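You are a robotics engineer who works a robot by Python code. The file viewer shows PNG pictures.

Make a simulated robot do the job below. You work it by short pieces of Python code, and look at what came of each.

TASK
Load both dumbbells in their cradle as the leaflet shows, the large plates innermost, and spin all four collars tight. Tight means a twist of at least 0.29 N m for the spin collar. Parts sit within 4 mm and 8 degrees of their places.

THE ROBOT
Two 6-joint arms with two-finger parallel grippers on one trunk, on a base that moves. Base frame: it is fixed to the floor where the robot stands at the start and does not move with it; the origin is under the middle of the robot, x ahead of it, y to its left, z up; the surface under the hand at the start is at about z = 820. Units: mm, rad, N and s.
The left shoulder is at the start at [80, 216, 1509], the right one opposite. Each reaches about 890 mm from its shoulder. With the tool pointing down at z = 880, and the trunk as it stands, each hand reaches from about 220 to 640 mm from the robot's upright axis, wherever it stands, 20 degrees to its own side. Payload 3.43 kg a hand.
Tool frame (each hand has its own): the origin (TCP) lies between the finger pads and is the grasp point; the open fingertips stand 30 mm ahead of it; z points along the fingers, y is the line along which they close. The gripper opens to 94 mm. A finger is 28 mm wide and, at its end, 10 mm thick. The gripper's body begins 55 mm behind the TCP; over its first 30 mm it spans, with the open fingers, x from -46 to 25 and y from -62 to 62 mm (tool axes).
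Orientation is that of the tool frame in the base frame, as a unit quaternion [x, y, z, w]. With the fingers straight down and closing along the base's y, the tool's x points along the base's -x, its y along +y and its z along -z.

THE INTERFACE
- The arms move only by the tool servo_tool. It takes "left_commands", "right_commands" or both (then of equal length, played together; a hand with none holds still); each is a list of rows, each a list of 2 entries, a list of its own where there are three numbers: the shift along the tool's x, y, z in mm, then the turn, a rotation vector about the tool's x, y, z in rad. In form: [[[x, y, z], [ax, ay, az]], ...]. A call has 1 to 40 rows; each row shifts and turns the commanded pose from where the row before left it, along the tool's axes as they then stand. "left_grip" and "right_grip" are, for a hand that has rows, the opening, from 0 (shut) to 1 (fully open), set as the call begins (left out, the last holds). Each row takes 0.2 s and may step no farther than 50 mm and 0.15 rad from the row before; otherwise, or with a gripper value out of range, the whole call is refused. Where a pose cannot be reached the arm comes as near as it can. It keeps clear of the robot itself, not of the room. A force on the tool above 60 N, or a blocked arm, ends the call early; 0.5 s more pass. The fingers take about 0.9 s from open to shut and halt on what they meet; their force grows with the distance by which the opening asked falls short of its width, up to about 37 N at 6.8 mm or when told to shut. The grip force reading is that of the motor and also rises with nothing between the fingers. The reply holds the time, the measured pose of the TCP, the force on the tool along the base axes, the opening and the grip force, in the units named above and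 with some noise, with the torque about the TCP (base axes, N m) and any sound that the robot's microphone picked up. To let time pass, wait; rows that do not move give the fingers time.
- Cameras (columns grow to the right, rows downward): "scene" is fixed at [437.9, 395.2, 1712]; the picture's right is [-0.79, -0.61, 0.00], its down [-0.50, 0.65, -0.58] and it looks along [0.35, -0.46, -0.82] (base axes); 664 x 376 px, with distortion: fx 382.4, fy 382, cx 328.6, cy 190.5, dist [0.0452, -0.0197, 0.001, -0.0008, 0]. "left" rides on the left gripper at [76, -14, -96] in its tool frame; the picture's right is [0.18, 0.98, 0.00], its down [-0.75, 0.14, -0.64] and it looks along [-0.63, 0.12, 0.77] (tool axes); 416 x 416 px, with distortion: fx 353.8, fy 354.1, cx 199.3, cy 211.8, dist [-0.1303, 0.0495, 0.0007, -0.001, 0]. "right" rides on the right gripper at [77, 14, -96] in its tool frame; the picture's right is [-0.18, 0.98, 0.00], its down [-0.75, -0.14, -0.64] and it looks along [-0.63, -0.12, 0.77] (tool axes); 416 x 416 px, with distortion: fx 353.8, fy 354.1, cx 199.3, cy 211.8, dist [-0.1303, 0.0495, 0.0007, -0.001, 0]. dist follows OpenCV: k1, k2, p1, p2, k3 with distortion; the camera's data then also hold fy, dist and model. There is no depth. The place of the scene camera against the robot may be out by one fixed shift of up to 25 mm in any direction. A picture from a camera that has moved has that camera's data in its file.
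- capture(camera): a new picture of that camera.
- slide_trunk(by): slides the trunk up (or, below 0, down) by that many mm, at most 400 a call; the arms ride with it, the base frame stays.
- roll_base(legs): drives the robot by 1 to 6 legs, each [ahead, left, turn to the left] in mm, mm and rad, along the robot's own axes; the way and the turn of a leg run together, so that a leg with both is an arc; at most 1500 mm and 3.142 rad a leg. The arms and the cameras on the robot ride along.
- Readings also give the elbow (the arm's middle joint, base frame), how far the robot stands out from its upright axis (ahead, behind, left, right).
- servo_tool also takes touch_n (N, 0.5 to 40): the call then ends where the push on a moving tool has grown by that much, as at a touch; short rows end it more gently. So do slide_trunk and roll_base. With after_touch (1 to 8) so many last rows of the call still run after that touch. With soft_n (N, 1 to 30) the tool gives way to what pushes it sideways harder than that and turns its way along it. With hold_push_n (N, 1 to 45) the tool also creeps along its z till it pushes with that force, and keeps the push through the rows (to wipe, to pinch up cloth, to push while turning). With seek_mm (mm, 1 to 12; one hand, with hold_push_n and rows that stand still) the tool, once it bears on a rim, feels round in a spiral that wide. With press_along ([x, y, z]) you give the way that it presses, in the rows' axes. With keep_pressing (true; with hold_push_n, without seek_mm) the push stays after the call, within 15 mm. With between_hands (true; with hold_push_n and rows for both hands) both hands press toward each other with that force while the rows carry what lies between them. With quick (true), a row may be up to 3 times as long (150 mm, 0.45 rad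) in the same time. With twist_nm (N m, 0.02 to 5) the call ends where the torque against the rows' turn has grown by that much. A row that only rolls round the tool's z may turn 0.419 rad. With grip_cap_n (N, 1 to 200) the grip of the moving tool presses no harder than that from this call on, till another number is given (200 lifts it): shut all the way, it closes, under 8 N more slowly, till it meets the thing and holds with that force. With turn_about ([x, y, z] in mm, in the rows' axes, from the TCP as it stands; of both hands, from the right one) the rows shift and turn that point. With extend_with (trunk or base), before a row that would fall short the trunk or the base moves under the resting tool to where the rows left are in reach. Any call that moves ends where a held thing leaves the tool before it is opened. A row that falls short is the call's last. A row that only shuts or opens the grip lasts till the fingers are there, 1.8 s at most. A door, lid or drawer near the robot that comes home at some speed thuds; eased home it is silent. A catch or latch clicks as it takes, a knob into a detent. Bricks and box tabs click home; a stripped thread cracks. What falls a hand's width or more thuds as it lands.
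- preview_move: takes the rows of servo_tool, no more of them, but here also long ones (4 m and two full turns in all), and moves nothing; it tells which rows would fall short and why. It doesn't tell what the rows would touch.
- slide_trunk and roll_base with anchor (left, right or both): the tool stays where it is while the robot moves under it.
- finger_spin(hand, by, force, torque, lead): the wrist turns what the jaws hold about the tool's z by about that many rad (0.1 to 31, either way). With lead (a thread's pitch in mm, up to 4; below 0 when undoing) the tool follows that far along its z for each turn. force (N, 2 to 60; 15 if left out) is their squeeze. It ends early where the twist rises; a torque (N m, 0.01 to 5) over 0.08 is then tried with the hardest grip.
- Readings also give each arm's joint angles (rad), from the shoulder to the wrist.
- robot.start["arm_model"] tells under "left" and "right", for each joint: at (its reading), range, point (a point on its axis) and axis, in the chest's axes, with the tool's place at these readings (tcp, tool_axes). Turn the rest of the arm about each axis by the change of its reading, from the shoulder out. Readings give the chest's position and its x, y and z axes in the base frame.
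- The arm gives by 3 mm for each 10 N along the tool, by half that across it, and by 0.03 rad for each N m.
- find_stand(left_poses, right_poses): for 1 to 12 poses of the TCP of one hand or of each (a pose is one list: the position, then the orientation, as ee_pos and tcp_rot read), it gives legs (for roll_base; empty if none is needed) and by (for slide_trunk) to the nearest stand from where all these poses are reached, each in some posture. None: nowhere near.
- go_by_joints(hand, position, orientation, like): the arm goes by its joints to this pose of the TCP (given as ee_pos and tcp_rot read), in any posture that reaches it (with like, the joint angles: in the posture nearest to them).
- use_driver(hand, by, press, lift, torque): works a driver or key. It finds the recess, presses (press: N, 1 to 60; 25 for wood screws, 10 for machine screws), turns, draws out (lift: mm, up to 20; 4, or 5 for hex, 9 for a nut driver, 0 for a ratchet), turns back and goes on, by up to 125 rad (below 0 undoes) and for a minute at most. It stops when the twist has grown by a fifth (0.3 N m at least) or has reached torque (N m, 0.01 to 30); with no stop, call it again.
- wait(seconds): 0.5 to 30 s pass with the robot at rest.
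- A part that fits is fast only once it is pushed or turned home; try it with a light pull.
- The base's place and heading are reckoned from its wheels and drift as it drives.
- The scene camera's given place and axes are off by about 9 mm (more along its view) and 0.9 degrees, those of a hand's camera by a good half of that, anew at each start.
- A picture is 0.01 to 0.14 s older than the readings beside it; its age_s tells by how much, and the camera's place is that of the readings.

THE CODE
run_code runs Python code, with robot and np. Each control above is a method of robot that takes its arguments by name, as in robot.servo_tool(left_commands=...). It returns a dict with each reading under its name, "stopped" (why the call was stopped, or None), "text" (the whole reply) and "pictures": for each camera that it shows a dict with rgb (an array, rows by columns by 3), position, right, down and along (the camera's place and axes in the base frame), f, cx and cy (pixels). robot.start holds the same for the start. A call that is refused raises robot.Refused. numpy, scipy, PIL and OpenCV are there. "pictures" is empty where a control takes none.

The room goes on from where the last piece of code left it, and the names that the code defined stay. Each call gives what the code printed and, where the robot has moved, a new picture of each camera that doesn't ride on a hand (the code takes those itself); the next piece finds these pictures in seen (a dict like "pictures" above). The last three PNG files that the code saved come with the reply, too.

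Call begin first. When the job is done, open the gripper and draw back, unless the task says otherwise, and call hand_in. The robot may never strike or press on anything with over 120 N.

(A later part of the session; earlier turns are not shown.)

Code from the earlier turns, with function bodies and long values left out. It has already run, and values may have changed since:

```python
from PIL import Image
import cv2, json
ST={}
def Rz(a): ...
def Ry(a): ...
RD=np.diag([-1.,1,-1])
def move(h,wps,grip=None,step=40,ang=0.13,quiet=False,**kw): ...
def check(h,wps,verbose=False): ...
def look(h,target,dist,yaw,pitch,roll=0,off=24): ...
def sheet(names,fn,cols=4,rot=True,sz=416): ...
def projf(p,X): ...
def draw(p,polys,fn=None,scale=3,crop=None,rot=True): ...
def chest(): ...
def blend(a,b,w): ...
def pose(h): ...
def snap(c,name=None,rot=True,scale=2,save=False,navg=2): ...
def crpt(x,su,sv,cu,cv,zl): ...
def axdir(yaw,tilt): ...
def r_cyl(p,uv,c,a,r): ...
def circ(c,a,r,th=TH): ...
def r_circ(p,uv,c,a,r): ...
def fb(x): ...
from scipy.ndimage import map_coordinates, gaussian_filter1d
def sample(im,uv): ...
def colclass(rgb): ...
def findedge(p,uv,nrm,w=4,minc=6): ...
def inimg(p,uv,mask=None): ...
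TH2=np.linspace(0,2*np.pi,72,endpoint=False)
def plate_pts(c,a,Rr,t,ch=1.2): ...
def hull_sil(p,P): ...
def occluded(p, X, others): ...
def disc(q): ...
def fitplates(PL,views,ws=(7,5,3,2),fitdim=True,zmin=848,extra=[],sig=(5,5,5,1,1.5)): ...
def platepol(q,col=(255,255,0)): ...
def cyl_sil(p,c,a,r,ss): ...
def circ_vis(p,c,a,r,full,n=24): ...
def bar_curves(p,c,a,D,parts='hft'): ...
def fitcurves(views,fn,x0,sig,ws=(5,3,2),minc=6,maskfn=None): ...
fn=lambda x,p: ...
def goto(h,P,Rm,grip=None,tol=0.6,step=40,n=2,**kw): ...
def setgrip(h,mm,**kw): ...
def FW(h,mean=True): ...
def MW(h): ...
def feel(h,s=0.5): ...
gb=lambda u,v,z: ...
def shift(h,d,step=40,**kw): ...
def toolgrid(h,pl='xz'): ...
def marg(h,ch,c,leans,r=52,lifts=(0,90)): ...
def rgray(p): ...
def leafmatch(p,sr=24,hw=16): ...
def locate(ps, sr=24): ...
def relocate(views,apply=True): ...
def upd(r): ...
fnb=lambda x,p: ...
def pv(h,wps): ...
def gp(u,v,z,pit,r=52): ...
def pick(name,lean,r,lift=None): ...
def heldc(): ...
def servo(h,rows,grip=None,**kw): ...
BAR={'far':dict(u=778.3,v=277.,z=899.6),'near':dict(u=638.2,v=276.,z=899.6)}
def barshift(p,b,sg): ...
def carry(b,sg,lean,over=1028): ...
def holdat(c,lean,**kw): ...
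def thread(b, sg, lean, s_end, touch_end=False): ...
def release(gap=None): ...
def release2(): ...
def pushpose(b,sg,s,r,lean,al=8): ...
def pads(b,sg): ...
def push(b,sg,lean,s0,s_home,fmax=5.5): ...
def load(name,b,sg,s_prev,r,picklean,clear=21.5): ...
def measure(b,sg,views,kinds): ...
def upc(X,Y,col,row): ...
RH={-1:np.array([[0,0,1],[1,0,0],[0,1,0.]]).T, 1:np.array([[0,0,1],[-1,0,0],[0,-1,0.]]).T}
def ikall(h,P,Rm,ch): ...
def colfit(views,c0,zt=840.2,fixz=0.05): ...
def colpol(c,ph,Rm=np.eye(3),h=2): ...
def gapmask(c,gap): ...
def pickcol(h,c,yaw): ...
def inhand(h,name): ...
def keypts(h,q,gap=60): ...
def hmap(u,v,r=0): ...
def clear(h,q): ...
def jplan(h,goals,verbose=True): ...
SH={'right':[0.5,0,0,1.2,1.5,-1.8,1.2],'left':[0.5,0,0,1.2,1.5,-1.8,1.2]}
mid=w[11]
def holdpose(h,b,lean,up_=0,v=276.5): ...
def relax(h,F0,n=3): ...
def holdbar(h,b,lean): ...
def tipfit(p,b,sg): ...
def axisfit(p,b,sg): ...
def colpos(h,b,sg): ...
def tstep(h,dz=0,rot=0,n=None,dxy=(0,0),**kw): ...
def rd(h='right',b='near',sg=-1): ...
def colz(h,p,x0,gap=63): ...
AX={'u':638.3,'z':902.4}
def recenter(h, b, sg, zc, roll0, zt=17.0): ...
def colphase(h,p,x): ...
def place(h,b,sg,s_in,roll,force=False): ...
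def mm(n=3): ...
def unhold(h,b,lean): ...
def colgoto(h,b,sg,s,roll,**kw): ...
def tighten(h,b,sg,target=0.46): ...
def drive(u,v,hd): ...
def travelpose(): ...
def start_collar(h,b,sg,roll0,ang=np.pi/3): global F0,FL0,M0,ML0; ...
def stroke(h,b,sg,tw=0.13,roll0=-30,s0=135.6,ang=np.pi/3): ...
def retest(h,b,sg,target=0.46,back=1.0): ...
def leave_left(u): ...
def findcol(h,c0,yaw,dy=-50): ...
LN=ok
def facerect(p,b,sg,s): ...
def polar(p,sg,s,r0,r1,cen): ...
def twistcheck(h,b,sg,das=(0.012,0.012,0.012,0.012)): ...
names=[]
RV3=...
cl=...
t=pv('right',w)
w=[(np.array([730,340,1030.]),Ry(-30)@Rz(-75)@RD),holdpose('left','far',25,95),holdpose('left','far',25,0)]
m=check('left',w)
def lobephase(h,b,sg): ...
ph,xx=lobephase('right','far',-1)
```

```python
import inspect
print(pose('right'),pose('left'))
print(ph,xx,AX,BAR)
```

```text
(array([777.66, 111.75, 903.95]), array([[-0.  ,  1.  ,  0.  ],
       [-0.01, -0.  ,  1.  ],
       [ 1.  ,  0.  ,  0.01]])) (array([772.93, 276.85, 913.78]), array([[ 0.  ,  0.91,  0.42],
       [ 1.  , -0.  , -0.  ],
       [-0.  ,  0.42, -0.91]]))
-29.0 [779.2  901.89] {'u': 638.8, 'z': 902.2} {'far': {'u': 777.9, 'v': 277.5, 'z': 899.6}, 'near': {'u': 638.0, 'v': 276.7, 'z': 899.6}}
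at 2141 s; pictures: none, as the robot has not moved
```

```python
AX.update(u=779.0,z=902.5)
print(check('right',[((779,112,902.5),RH[-1]@Rz(ph)),((779,131.4,902.5),RH[-1]@Rz(ph))]))
move('right',[((779,112,902.5),RH[-1]@Rz(ph))],grip=66/94)
r=goto('right',np.array([779,131.4,902.5]),RH[-1]@Rz(ph),step=4,touch_n=4,tol=0.5)
print(r['stopped'],pose('right')[0],ST['right_force'])
p=snap('right','a');
```

```text
0.3048099156715882
right at [779.31 112.96 901.6 ] err [ 0.31  0.96 -0.9 ] deg [-0.51  0.07  0.01] F [-0.2, 0.4, 0.1] gap 66.0
None [779.81 130.7  903.  ] [-0.2, 0.7, 0.6]
at 2145 s; pictures: scene
```

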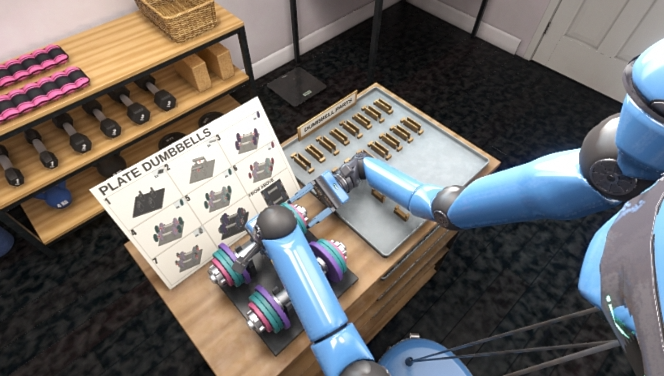

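```python
pa,pb=twistcheck('right','far',-1)
print(ST['right_finger_gap'],ST['left_finger_gap'])
```

```text
twist 0.27 [0.1  0.31]
twist 0.55 [0.56 0.32]
hand turned 1.3750987083139758
63.3 27.7
at 2152 s; pictures: scene, a.png
```

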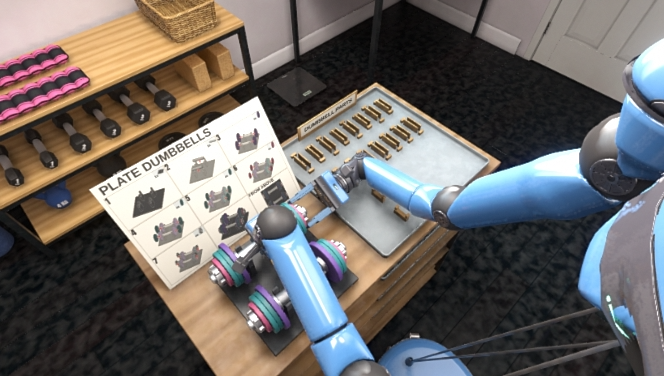

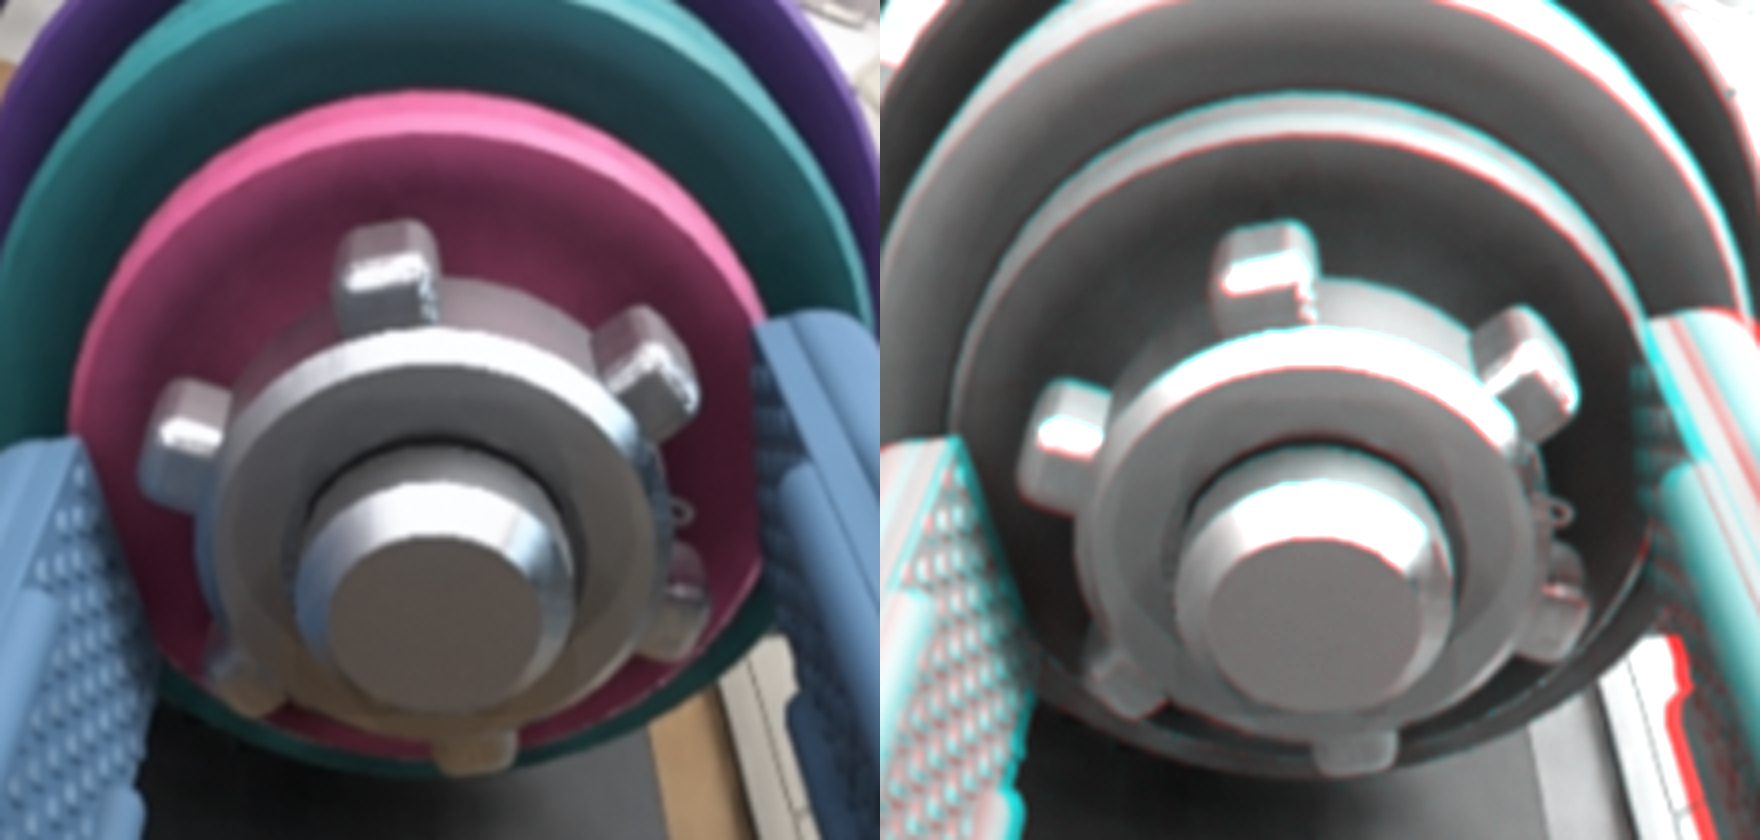

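```python
tstep('right',-22,n=3)
move('right',[((778,108,915),RH[-1]),((778,80,935),RH[-1]),((690,50,950),RH[-1])])
unhold('left','far',25)
print(pose('left'))
for lean in (20,25,30,35):
    w=[holdpose('left','near',lean,110),holdpose('left','near',lean,0)]
    print(lean,w[0][0],check('left',w),pv('left',w))
w=[((638,75,930),RH[-1]),((638,112,902),RH[-1]),((638,130,902),RH[-1])]
print(check('right',w),pv('right',w))
print(ST.keys())
```

```text
right at [689.99  49.45 950.6 ] err [-0.01 -0.55  0.6 ] deg [-0.03  0.02 -0.15] F [0.4, -0.3, 0.5] gap 63.3
(array([ 729.16,  277.07, 1004.06]), array([[ 0.  ,  0.9 ,  0.43],
       [ 1.  , -0.  ,  0.  ],
       [ 0.  ,  0.43, -0.9 ]]))
20 [ 595.59  276.5  1016.52] -9.951548366578168 left hand would fall short: row 1 (row 1: joint 5 at its end (1 is at the shoulder); short by 10.0 mm and 0.017 rad; another posture of the arm reaches the last pose; with extend_with the robot looks for a place from which the row
25 [ 585.6   276.5  1012.38] 0.06829179202416125 every row is in reach
30 [ 576.    276.5  1007.39] 0.18563320442891018 every row is in reach
35 [ 566.88  276.5  1001.57] 0.17727584232919558 every row is in reach
0.11559079411986062 every row is in reach
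dict_keys(['stopped', 'text', 'time_s', 'left_ee_pos', 'left_tcp_rot', 'left_force', 'left_moment', 'left_finger_gap', 'left_grip_force', 'left_joint angles', 'left_elbow', 'right_ee_pos', 'right_tcp_rot', 'right_force', 'right_moment', 'right_finger_gap', 'right_grip_force', 'right_joint angles', 'right_elbow', 'trunk travel left (down, up)', 'robot x, y, heading', 'stands out', 'chest position', 'chest axes', 'arm_model', "left joints allow a turn about the tool's z of", 'right hand out of reach, approached as far as the arm can', "right joints allow a turn about the tool's z of", 'left hand out of reach, approached as far as the arm can', 'stopped in row 2 (right hand)', 'stopped in row 4 (right hand)', 'stopped in row 11 (right hand)', 'stopped in row 3 (right hand)', 'stopped in row 3 (left hand)', 'right_mean force', 'stopped in row 4 (left hand)', 'left_mean force'])
at 2158 s; pictures: scene
```

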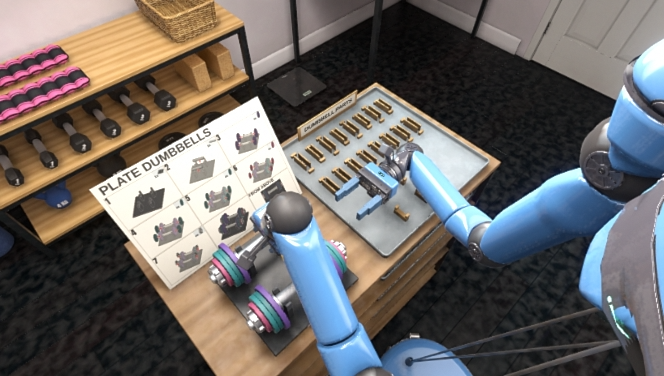

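```python
move('left',[holdpose('left','near',30,110)])
holdbar('left','near',30)
move('right',[((638,75,930),RH[-1]),((638.5,112,902),RH[-1])],grip=66/94)
ph,xx=lobephase('right','near',-1)
```

```text
left at [ 575.86  277.85 1006.5 ] err [-0.14  1.35 -0.89] deg [-0.42 -0.06  0.33] F [0.2, -0.4, 0.5] gap 46.2
hold gap 27.8 (array([2.44, 0.03, 0.58]), array([-0.01, -0.  ,  0.  ]))
relaxed [0.14 0.21 1.12] [0.   0.03 0.05]
right at [638.42 112.8  902.13] err [-0.08  0.8   0.13] deg [ 0.02 -0.17  0.03] F [0.0, -0.5, -0.3] gap 66.1
axis [639.53 901.71] collar [639.54 902.24] phase 8.5
at 2170 s; pictures: scene, a.png
```

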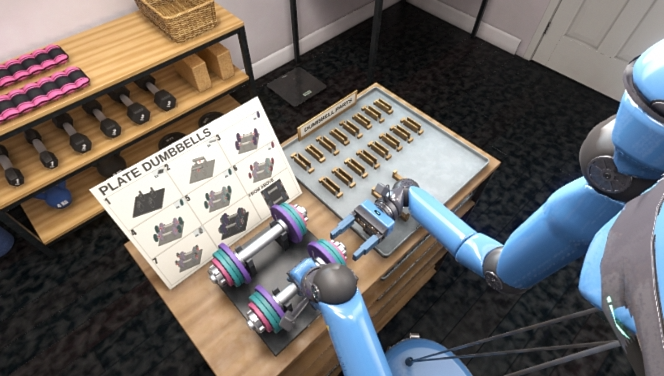

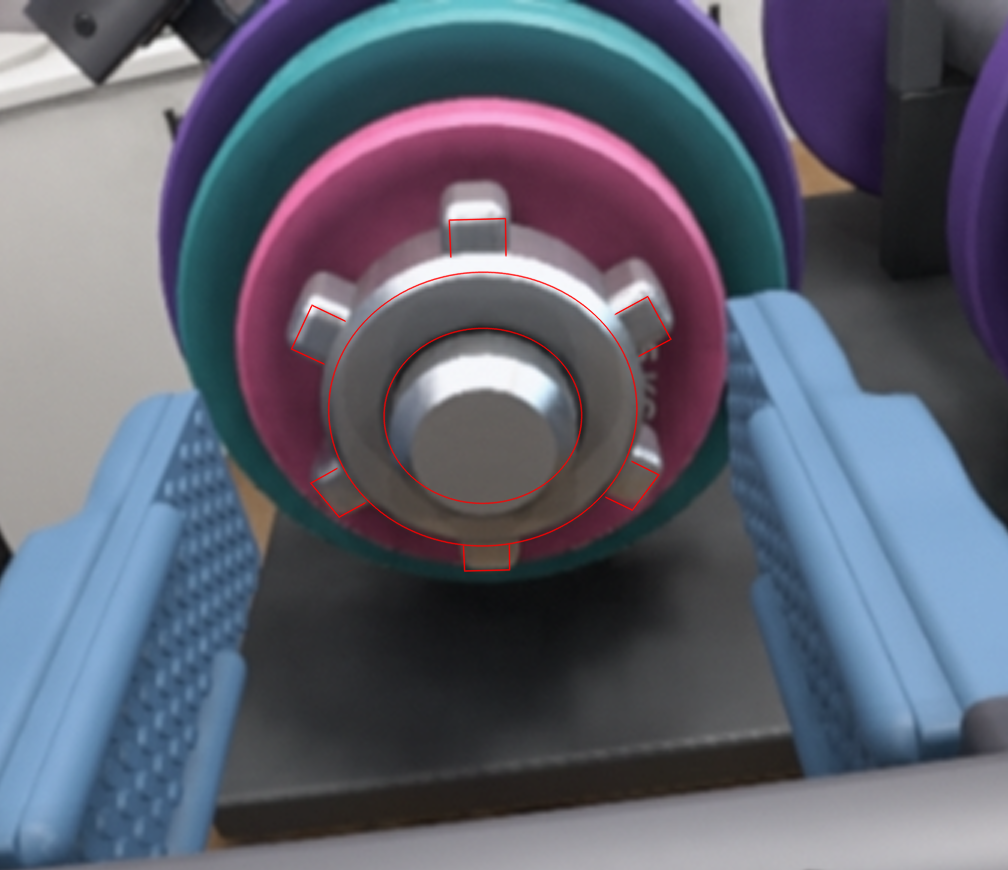

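```python
AX.update(u=639.3,z=902.5)
Pg=np.array([639.3,BAR['near']['v']-146.1,902.5]);Rg=RH[-1]@Rz(ph)
print(check('right',[((639.3,112,902.5),Rg),(Pg,Rg)]),pv('right',[((639.3,112,902.5),Rg),(Pg,Rg)]))
move('right',[((639.3,112,902.5),Rg)])
r=goto('right',Pg,Rg,step=4,touch_n=4,tol=0.5)
print(r['stopped'],pose('right')[0],ST['right_force'])
if not r['stopped']:
    pa,pb=twistcheck('right','near',-1)
```

```text
0.24006338959145812 every row is in reach
right at [639.38 111.77 902.82] err [ 0.08 -0.23  0.32] deg [-0.28  0.11  0.08] F [0.8, -0.4, 0.0] gap 66.1
None [639.05 130.9  902.96] [-0.1, -1.0, 0.2]
twist 0.25 [0.24 0.18]
twist 0.33 [0.4  0.34]
twist 0.54 [0.45 0.44]
twist 0.53 [0.53 0.44]
hand turned 2.7501974166279517
at 2182 s; pictures: scene, a.png
```

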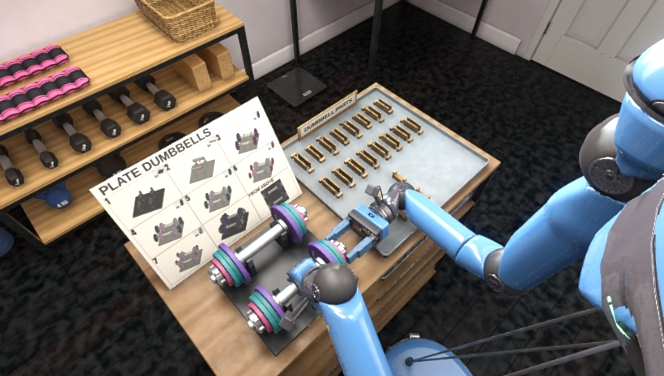

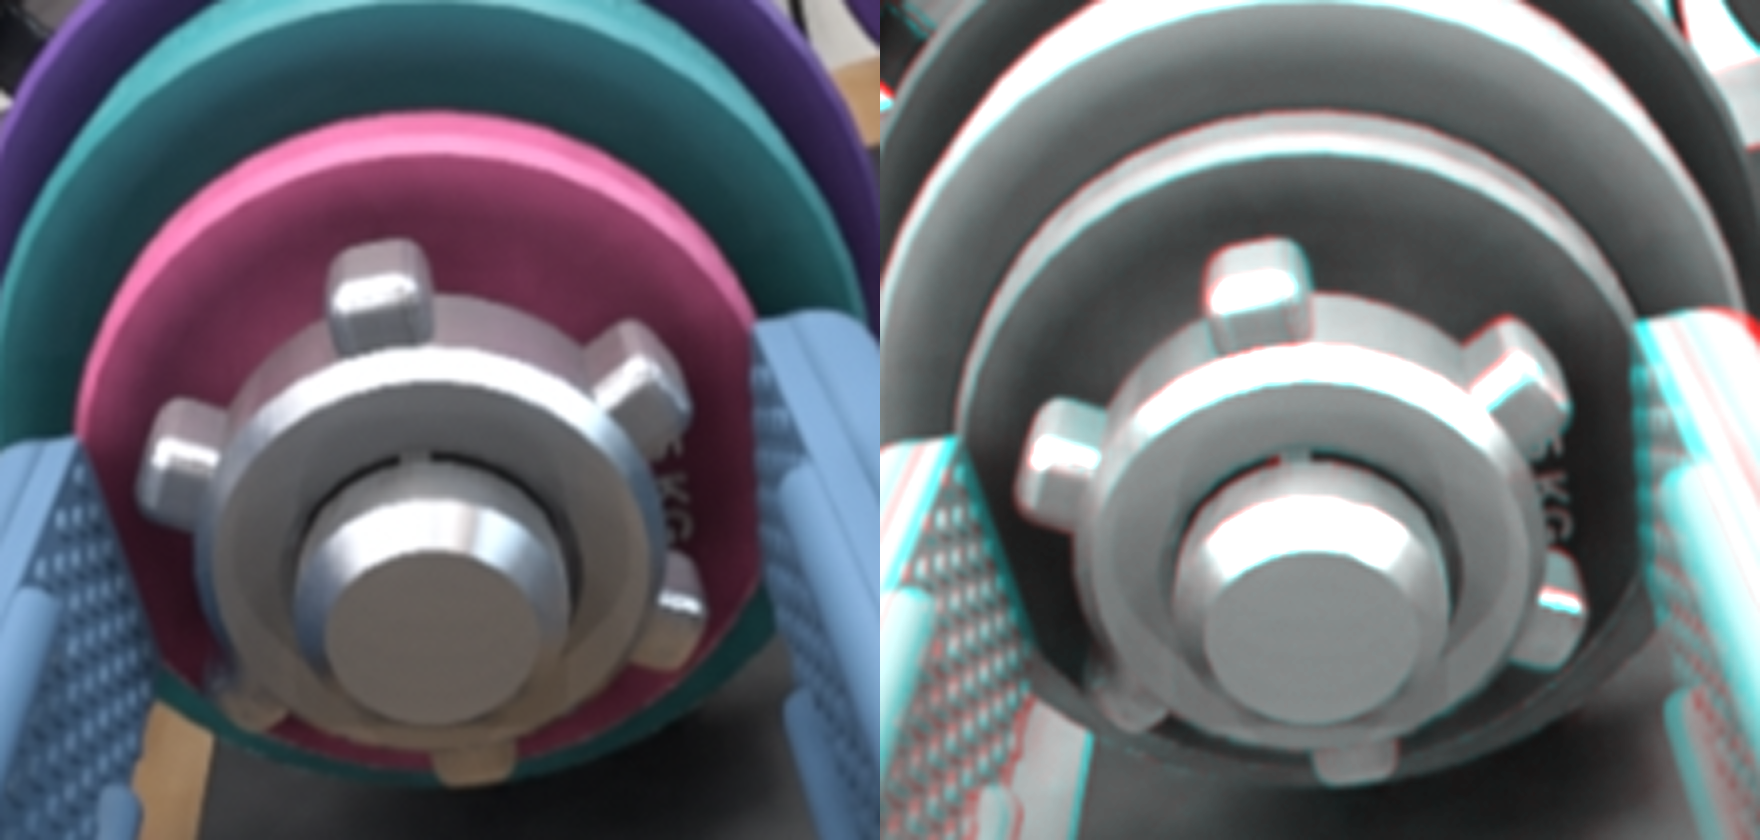

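```python
tstep('right',-22,n=3)
move('right',[((638,100,905),RH[-1]),((638,70,928),RH[-1]),((690,50,950),RH[-1])])
unhold('left','near',30)
print(pose('left'),mid[0])
w,cl=jplan('right',[(mid[0]+[20,0,65],mid[1],None),((690,-100,1020),Rz(14)@Ry(-38)@RD,None)],True)
print(cl,pv('right',w))
```

```text
right at [690.89  51.04 951.27] err [0.89 1.04 1.27] deg [0.01 0.2  0.22] F [0.5, 0.3, 0.4] gap 63.3
(array([580.18, 277.15, 999.14]), array([[-0.  ,  0.87,  0.5 ],
       [ 1.  , -0.  ,  0.  ],
       [ 0.  ,  0.5 , -0.87]])) [655.95 -28.35 892.  ]
[[ 687.76   45.64  949.66   53.87    0.59    0.09    1.49    1.47   -1.91    1.41]
 [ 685.76   39.39  948.07   56.91    0.6     0.08    1.56    1.38   -1.92    1.3 ]
 [ 684.13   31.54  947.02   54.93    0.61    0.07    1.63    1.3    -1.94    1.19]
 [ 682.74   22.16  946.73   48.74    0.62    0.06    1.7     1.21   -1.95    1.08]
 [ 681.41   11.34  947.41   44.87    0.63    0.05    1.78    1.12   -1.96    0.97]
 [ 679.97   -0.79  949.26   43.56    0.64    0.04    1.85    1.04   -1.97    0.86]
 [ 678.22  -14.08  952.41   44.99    0.65    0.03    1.92    0.95   -1.98    0.75]
 [ 675.95  -28.35  957.     49.24    0.66    0.02    1.99    0.87   -1.99    0.64]
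 [ 678.96  -33.85  959.47   52.14    0.66    0.01    2.03    0.82   -1.97    0.53]
 [ 681.77  -39.83  962.74   56.76    0.66   -0.      2.07    0.77   -1.94    0.42]
 [ 684.3   -46.28  966.84   60.89    0.65   -0.01    2.11    0.72   -1.91    0.31]
 [ 686.51  -53.13  971.78   65.52    0.65   -0.02    2.15    0.67   -1.89    0.19]
 [ 688.34  -60.34  977.6    72.03    0.65   -0.03    2.19    0.62   -1.86    0.08]
 [ 689.75  -67.87  984.31   80.42    0.65   -0.05    2.23    0.58   -1.83   -0.03]
 [ 690.67  -75.65  991.9    90.67    0.65   -0.06    2.27    0.53   -1.81   -0.14]
 [ 691.06  -83.64 1000.39  102.7     0.64   -0.07    2.31    0.48   -1.78   -0.25]
 [ 690.85  -91.77 1009.76  116.44    0.64   -0.08    2.35    0.43   -1.76   -0.36]
 [ 690.   -100.   1020.    131.76    0.64   -0.09    2.39    0.38   -1.73   -0.47]]
43.563408477737084 every row is in reach
at 2187 s; pictures: scene
```

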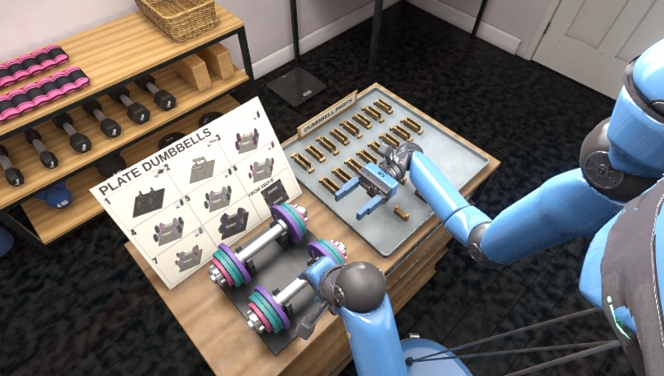

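```python
move('right',w,grip=1)
wl=[((600,285,1040),holdpose('left','near',30,110)[1]),((680,330,1050),Ry(-30)@Rz(-65)@RD),((690,330,1060),Rz(-10)@Ry(-35)@RD)]
print(check('left',wl,True),pv('left',wl))
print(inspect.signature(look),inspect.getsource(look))
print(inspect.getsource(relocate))
```

```text
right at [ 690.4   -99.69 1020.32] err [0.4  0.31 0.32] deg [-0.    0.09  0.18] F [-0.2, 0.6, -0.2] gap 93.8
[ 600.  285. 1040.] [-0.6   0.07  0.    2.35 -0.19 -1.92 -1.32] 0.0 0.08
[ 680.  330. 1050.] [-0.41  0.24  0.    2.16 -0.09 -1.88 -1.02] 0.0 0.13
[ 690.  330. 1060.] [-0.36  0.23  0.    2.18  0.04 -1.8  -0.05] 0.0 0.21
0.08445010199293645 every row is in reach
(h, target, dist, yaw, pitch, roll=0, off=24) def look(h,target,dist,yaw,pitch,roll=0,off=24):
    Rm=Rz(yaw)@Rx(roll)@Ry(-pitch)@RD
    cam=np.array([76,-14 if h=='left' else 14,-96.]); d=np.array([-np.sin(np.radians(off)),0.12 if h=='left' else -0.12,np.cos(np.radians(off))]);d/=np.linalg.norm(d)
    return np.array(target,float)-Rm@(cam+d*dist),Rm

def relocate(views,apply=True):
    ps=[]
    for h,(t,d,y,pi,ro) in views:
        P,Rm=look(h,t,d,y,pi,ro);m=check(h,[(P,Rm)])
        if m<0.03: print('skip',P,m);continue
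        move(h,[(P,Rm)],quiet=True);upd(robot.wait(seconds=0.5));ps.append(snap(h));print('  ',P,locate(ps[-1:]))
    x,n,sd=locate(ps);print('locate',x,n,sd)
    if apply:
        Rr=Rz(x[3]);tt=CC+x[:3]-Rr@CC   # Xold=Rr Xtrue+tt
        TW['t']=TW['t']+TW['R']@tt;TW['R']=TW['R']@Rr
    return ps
at 2194 s; pictures: scene
```

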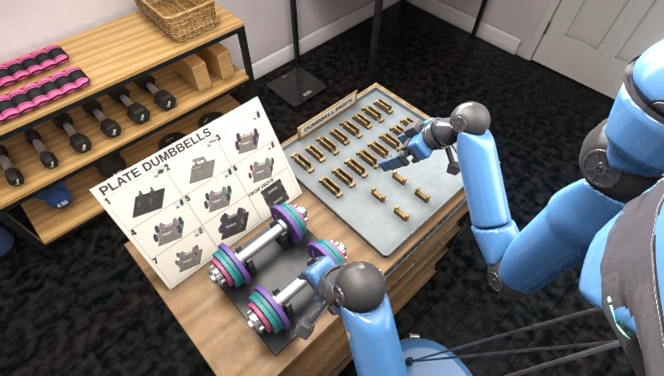

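```python
move('left',wl[:1])
move('left',wl[1:],grip=1)
print(RV3)
for t in [(700,276,890),(638,276,899),(778,276,899)]:
  for d in (260,320):
    for pi in (15,25,35,45):
        P,Rm=look('left',t,d,0,pi)
        print(t,d,pi,P,round(check('left',[(P,Rm)]),2))
```

```text
left at [ 600.03  284.49 1039.94] err [ 0.03 -0.51 -0.06] deg [ 0.08 -0.02 -0.04] F [0.0, 0.3, 0.5] gap 46.0
left at [ 689.15  329.7  1060.56] err [-0.85 -0.3   0.56] deg [-0.1  -0.3   0.16] F [0.1, 0.1, -1.3] gap 94.0
[('right', ((900, 200, 930), 290, 0, 38, 0)), ('right', ((900, 170, 930), 290, -20, 38, 0)), ('right', ((910, 300, 930), 290, 20, 38, 0)), ('right', ((900, 260, 930), 290, 35, 40, 0))]
(700, 276, 890) 260 15 [ 635.8   259.02 1017.56] -23.22
(700, 276, 890) 260 25 [ 614.62  259.02 1004.47] 0.11
(700, 276, 890) 260 35 [596.04 259.02 987.91] 0.27
(700, 276, 890) 260 45 [580.62 259.02 968.37] 0.28
(700, 276, 890) 320 15 [ 598.31  251.87 1063.86] -84.83
(700, 276, 890) 320 25 [ 569.66  251.87 1043.56] -16.71
(700, 276, 890) 320 35 [ 544.98  251.87 1018.59] 0.13
(700, 276, 890) 320 45 [525.   251.87 989.72] 0.14
(638, 276, 899) 260 15 [ 573.8   259.02 1026.56] -52.88
(638, 276, 899) 260 25 [ 552.62  259.02 1013.47] 0.04
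(638, 276, 899) 260 35 [534.04 259.02 996.91] 0.13
(638, 276, 899) 260 45 [518.62 259.02 977.37] 0.15
(638, 276, 899) 320 15 [ 536.31  251.87 1072.86] -128.51
(638, 276, 899) 320 25 [ 507.66  251.87 1052.56] -42.18
(638, 276, 899) 320 35 [ 482.98  251.87 1027.59] -7.63
(638, 276, 899) 320 45 [463.   251.87 998.72] 0.03
(778, 276, 899) 260 15 [ 713.8   259.02 1026.56] 0.0
(778, 276, 899) 260 25 [ 692.62  259.02 1013.47] 0.17
(778, 276, 899) 260 35 [674.04 259.02 996.91] 0.31
(778, 276, 899) 260 45 [658.62 259.02 977.37] 0.39
(778, 276, 899) 320 15 [ 676.31  251.87 1072.86] -53.81
(778, 276, 899) 320 25 [ 647.66  251.87 1052.56] -1.46
(778, 276, 899) 320 35 [ 622.98  251.87 1027.59] 0.24
(778, 276, 899) 320 45 [603.   251.87 998.72] 0.28
at 2198 s; pictures: scene
```

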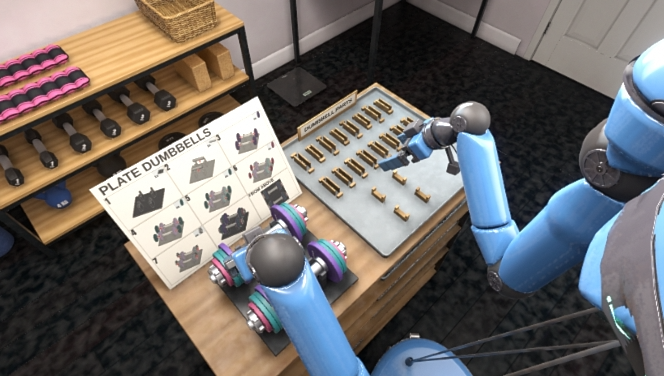

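```python
upd(robot.slide_trunk(by=100))
print(pose('left')[0],pose('right')[0])
views=[]
for t,d,pi in [((778,276,899),300,22),((638,276,899),300,25),((700,276,890),340,35)]:
    P,Rm=look('left',t,d,0,pi);m=check('left',[(P,Rm)]);print(P,m)
    if m<0.03: continue
    move('left',[(P,Rm)],quiet=True);upd(robot.wait(seconds=0.5));views.append(snap('left',navg=3))
ims=[cv2.resize(v['rgb'],None,fx=1.6,fy=1.6,interpolation=cv2.INTER_CUBIC) for v in views]
Image.fromarray(np.hstack(ims).astype(np.uint8)).save('a.png')
```

```text
(chest moved [ 0.09 -0.57 98.53] )
[ 689.61  329.54 1159.82] [ 690.84 -100.19 1119.54]
[ 670.16  254.26 1045.37] 0.23775276378362586
[ 522.65  254.26 1039.53] 0.2658381971370849
[ 527.96  249.49 1028.82] 0.2910609704385143
at 2205 s; pictures: scene, a.png
```

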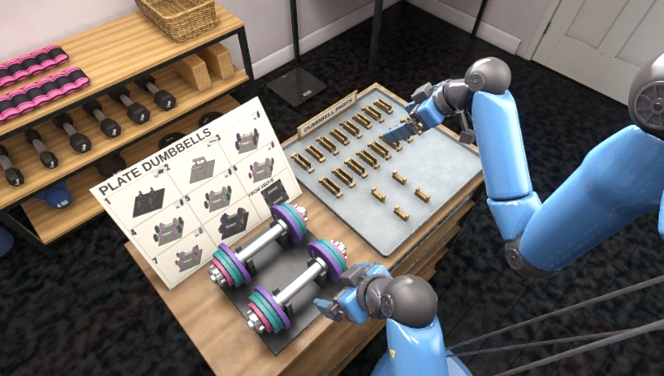

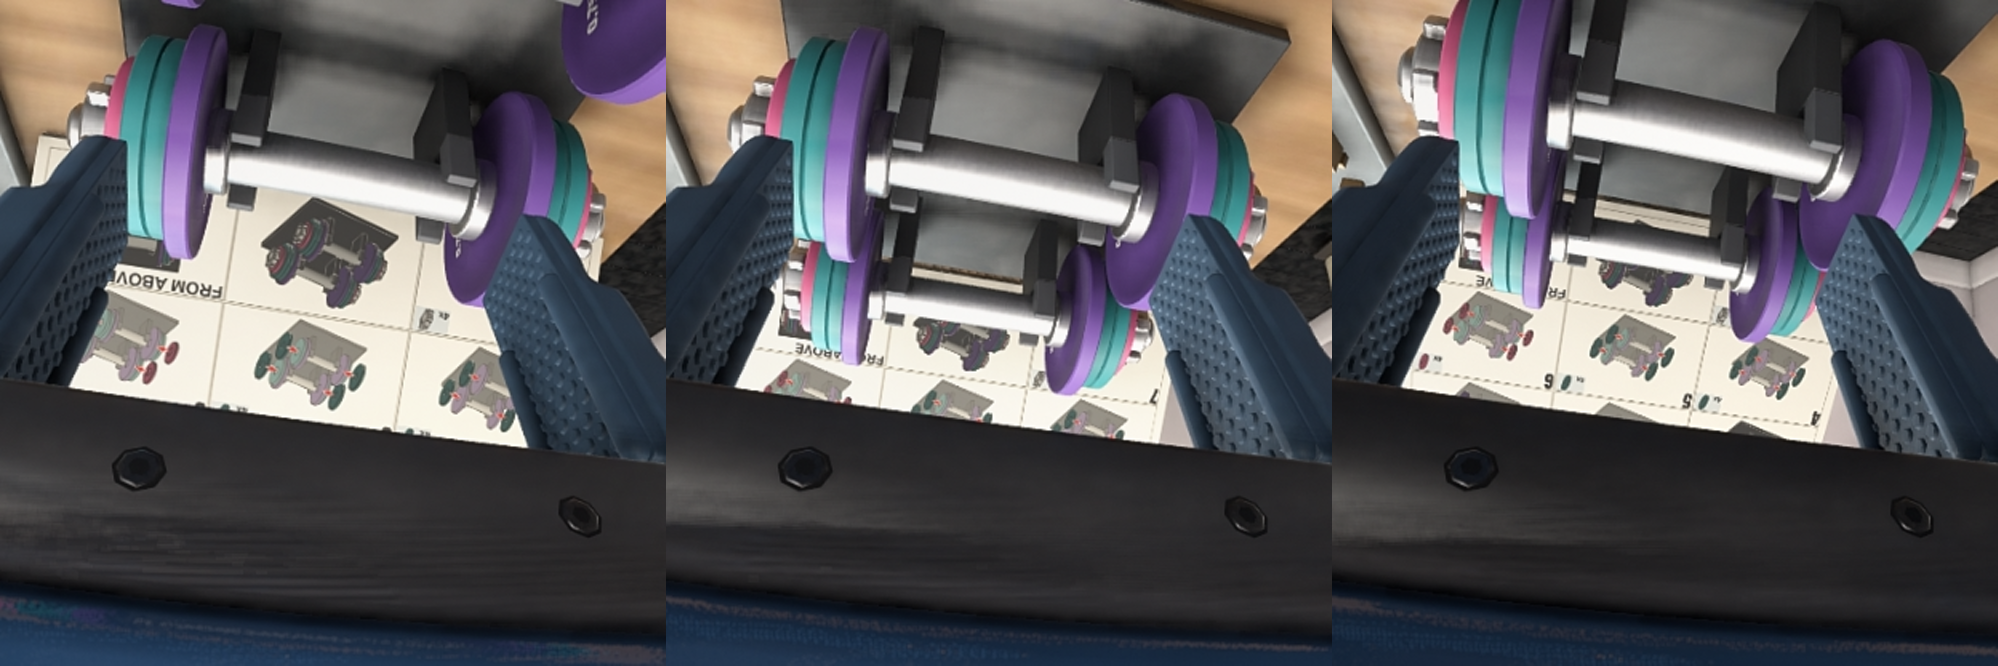

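```python
vs={}
for b,u in (('near',638),('far',778)):
    P,Rm=look('left',(u,276,899),260,0,22,off=30);P[1]=276+14
    m=check('left',[(P,Rm)]);print(P,m)
    move('left',[(P+[0,0,10],Rm),(P,Rm)],quiet=True);upd(robot.wait(seconds=0.5));vs[b]=snap('left',navg=3)
ims=[]
for b,u in (('near',638),('far',778)):
    p=vs[b];row=[]
    for sg in(-1,1):
        c=projf(p,[np.array([u-5,276+sg*60,908.])])[0];x0,y0=int(c[0])-45,int(c[1])-45
        x0=max(x0,0);y0=max(y0,0)
        row.append(cv2.resize(np.ascontiguousarray(p['rgb'][y0:y0+90,x0:x0+90]),(630,630),interpolation=cv2.INTER_CUBIC));print(b,sg,x0,y0)
    ims.append(np.hstack(row))
Image.fromarray(np.vstack(ims).astype(np.uint8)).save('a.png')
Image.fromarray(np.hstack([cv2.resize(vs[b]['rgb'],None,fx=2,fy=2,interpolation=cv2.INTER_CUBIC) for b in vs]).astype(np.uint8)).save('b.png')
for b in vs:
    for sg in(-1,1):
        try: measure(b,sg,[vs[b]],[2,1,1,3])
        except Exception as e: print(e)
```

```text
[541.   290.   997.39] 0.3814481440106494
[681.   290.   997.39] 0.39590351123589085
near -1 29 80
near 1 203 109
far -1 30 83
far 1 205 112
near -1 ([24, 0, 7, 0], np.float64(0.07995299943953822)) [(2, np.float64(76.1), np.float64(0.5), np.float64(0.0)), (1, np.float64(87.0), np.float64(0.0), np.float64(0.0)), (1, np.float64(97.6), np.float64(0.7), np.float64(0.4)), (3, np.float64(106.8), np.float64(0.0), np.float64(0.0))]
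near 1 ([50, 0, 17, 0], np.float64(0.15047757966414738)) [(2, np.float64(77.3), np.float64(-0.0), np.float64(0.4)), (1, np.float64(87.0), np.float64(0.0), np.float64(0.0)), (1, np.float64(98.3), np.float64(-0.9), np.float64(-1.2)), (3, np.float64(106.8), np.float64(0.0), np.float64(0.0))]
far -1 ([24, 0, 8, 0], np.float64(0.09338725008179448)) [(2, np.float64(76.5), np.float64(0.4), np.float64(0.0)), (1, np.float64(87.0), np.float64(0.0), np.float64(0.0)), (1, np.float64(97.5), np.float64(0.9), np.float64(0.8)), (3, np.float64(106.8), np.float64(0.0), np.float64(0.0))]
far 1 ([57, 0, 15, 0], np.float64(0.13711119609327815)) [(2, np.float64(77.3), np.float64(-0.0), np.float64(0.1)), (1, np.float64(87.0), np.float64(0.0), np.float64(0.0)), (1, np.float64(97.9), np.float64(-1.0), np.float64(-1.3)), (3, np.float64(106.8), np.float64(0.0), np.float64(0.0))]
at 2208 s; pictures: scene, a.png, b.png
```

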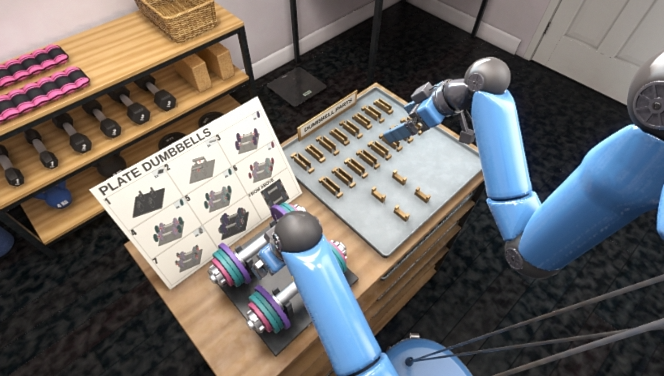

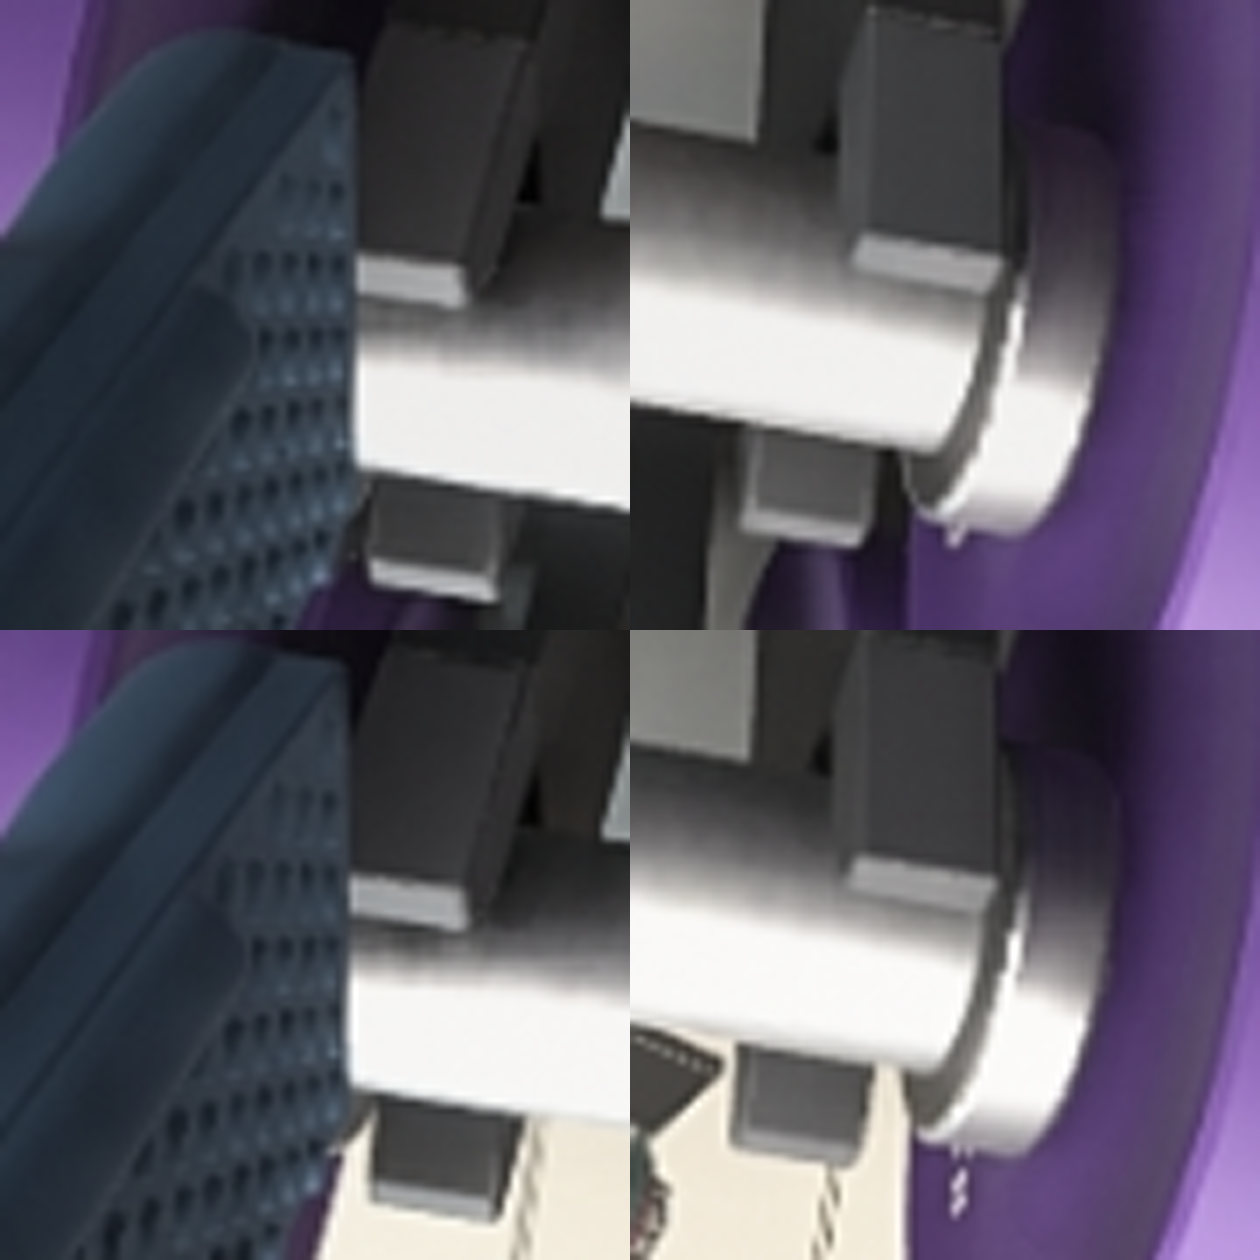

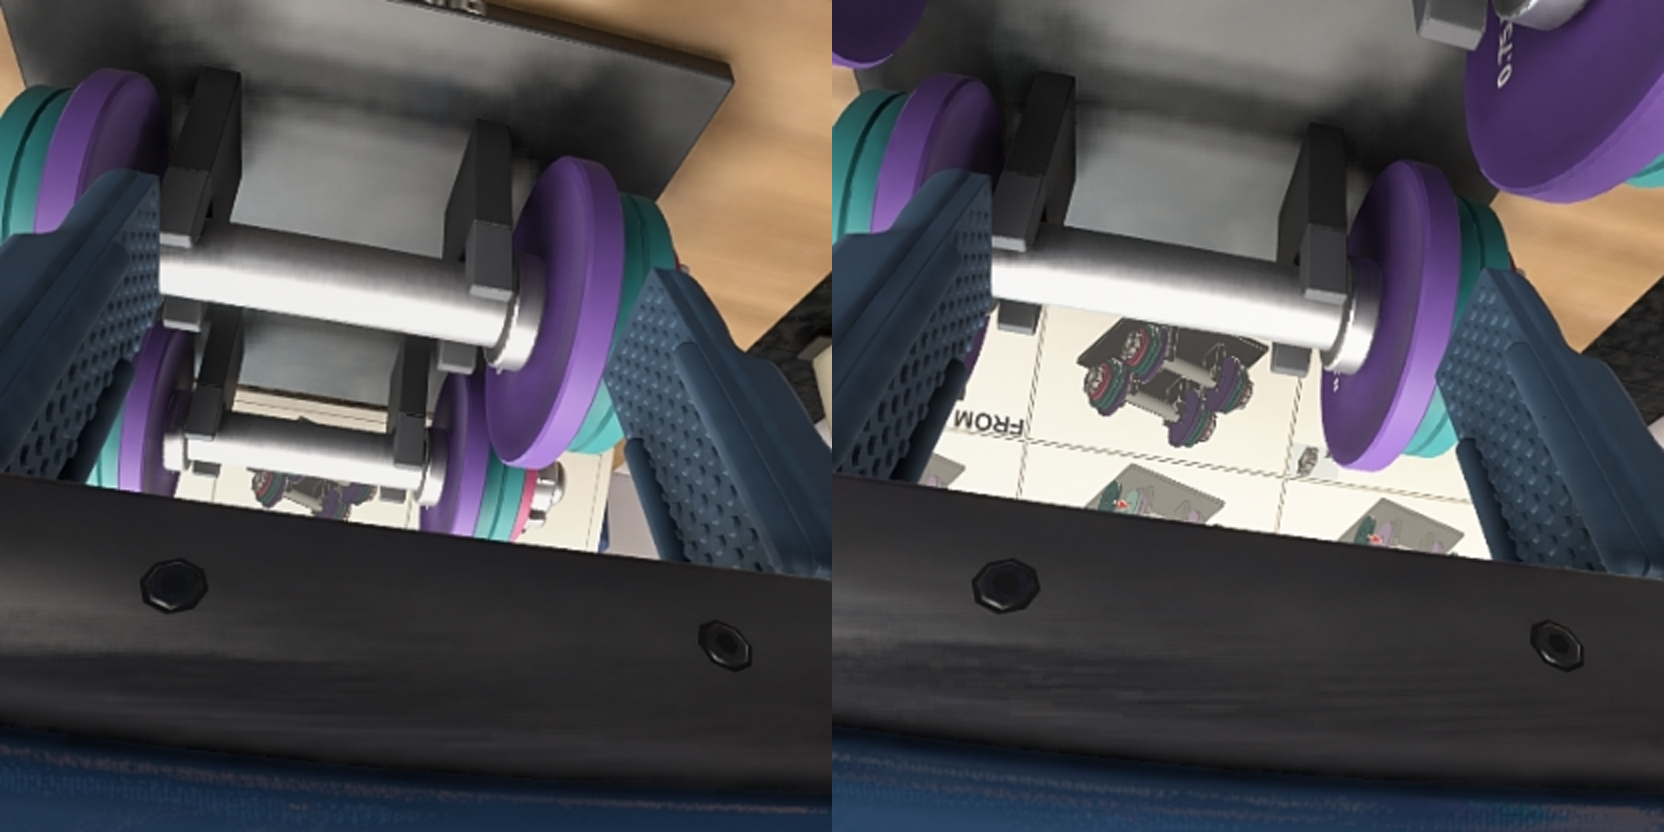

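```python
P,Rm=pose('left')
wl=[(P+[-20,0,80],Rm),((540,470,1120),Rz(14)@Ry(-35)@RD)]
print(check('left',wl),pv('left',wl))
move('left',wl,grip=1)
r=robot.wait(seconds=3);upd(r);print(r['text'][:900])
ps=robot.capture(camera='scene')['pictures']['scene']['rgb']
p0=robot.start['pictures']['scene']['rgb']
cr=lambda a:cv2.resize(np.ascontiguousarray(a[70:376,80:520]),None,fx=2.2,fy=2.2,interpolation=cv2.INTER_CUBIC)
Image.fromarray(np.hstack([cr(p0),cr(ps)]).astype(np.uint8)).save('a.png')
Image.fromarray(cv2.resize(np.ascontiguousarray(ps[190:360,195:375]),None,fx=6,fy=6,interpolation=cv2.INTER_CUBIC).astype(np.uint8)).save('b.png')
```

```text
0.025863336336930498 every row is in reach
left at [ 540.14  468.47 1118.46] err [ 0.14 -1.53 -1.54] deg [ 0.03 -0.03 -0.08] F [-0.1, -0.2, -0.7] gap 94.0
time_s: 2213.7
left_ee_pos: [611.8, 368.1, 1118.5]
left_tcp_rot: [-0.031, 0.953, 0.01, 0.301]
left_force: [0.2, 1.0, -0.7]
left_mean force: [-0.11, 0.06, -0.07]
left_moment: [0.01, 0.03, 0.01]
left_finger_gap: 94.0
left_grip_force: 0.0
left_joint angles: [-0.009, -0.222, 0.0, 2.538, -0.005, -1.705, 0.005]
left_elbow: [237.3, 345.1, 1099.2]
right_ee_pos: [658.5, -217.3, 1121.6]
right_tcp_rot: [-0.032, 0.945, 0.011, 0.325]
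right_force: [-0.6, -0.6, -0.4]
right_mean force: [0.09, 0.17, -0.03]
right_moment: [-0.01, 0.01, 0.01]
right_finger_gap: 93.8
right_grip_force: 0.0
right_joint angles: [0.641, -0.082, 0.0, 2.393, 0.384, -1.738, -0.464]
right_elbow: [314.7, -87.0, 1096.7]
trunk travel left (down, up): [-793.0, 47.0]
robot x, y, heading: [216.6, 123.9, 0.066]
stands out: [450.0, 391.0, 365.0, 437.0]
chest position: [213.7, 127.6, 1459.8]
chest axes: [[0.9977, 0.0673, -0.0001], [-0.0673, 0
at 2214 s; pictures: scene, a.png, b.png
```

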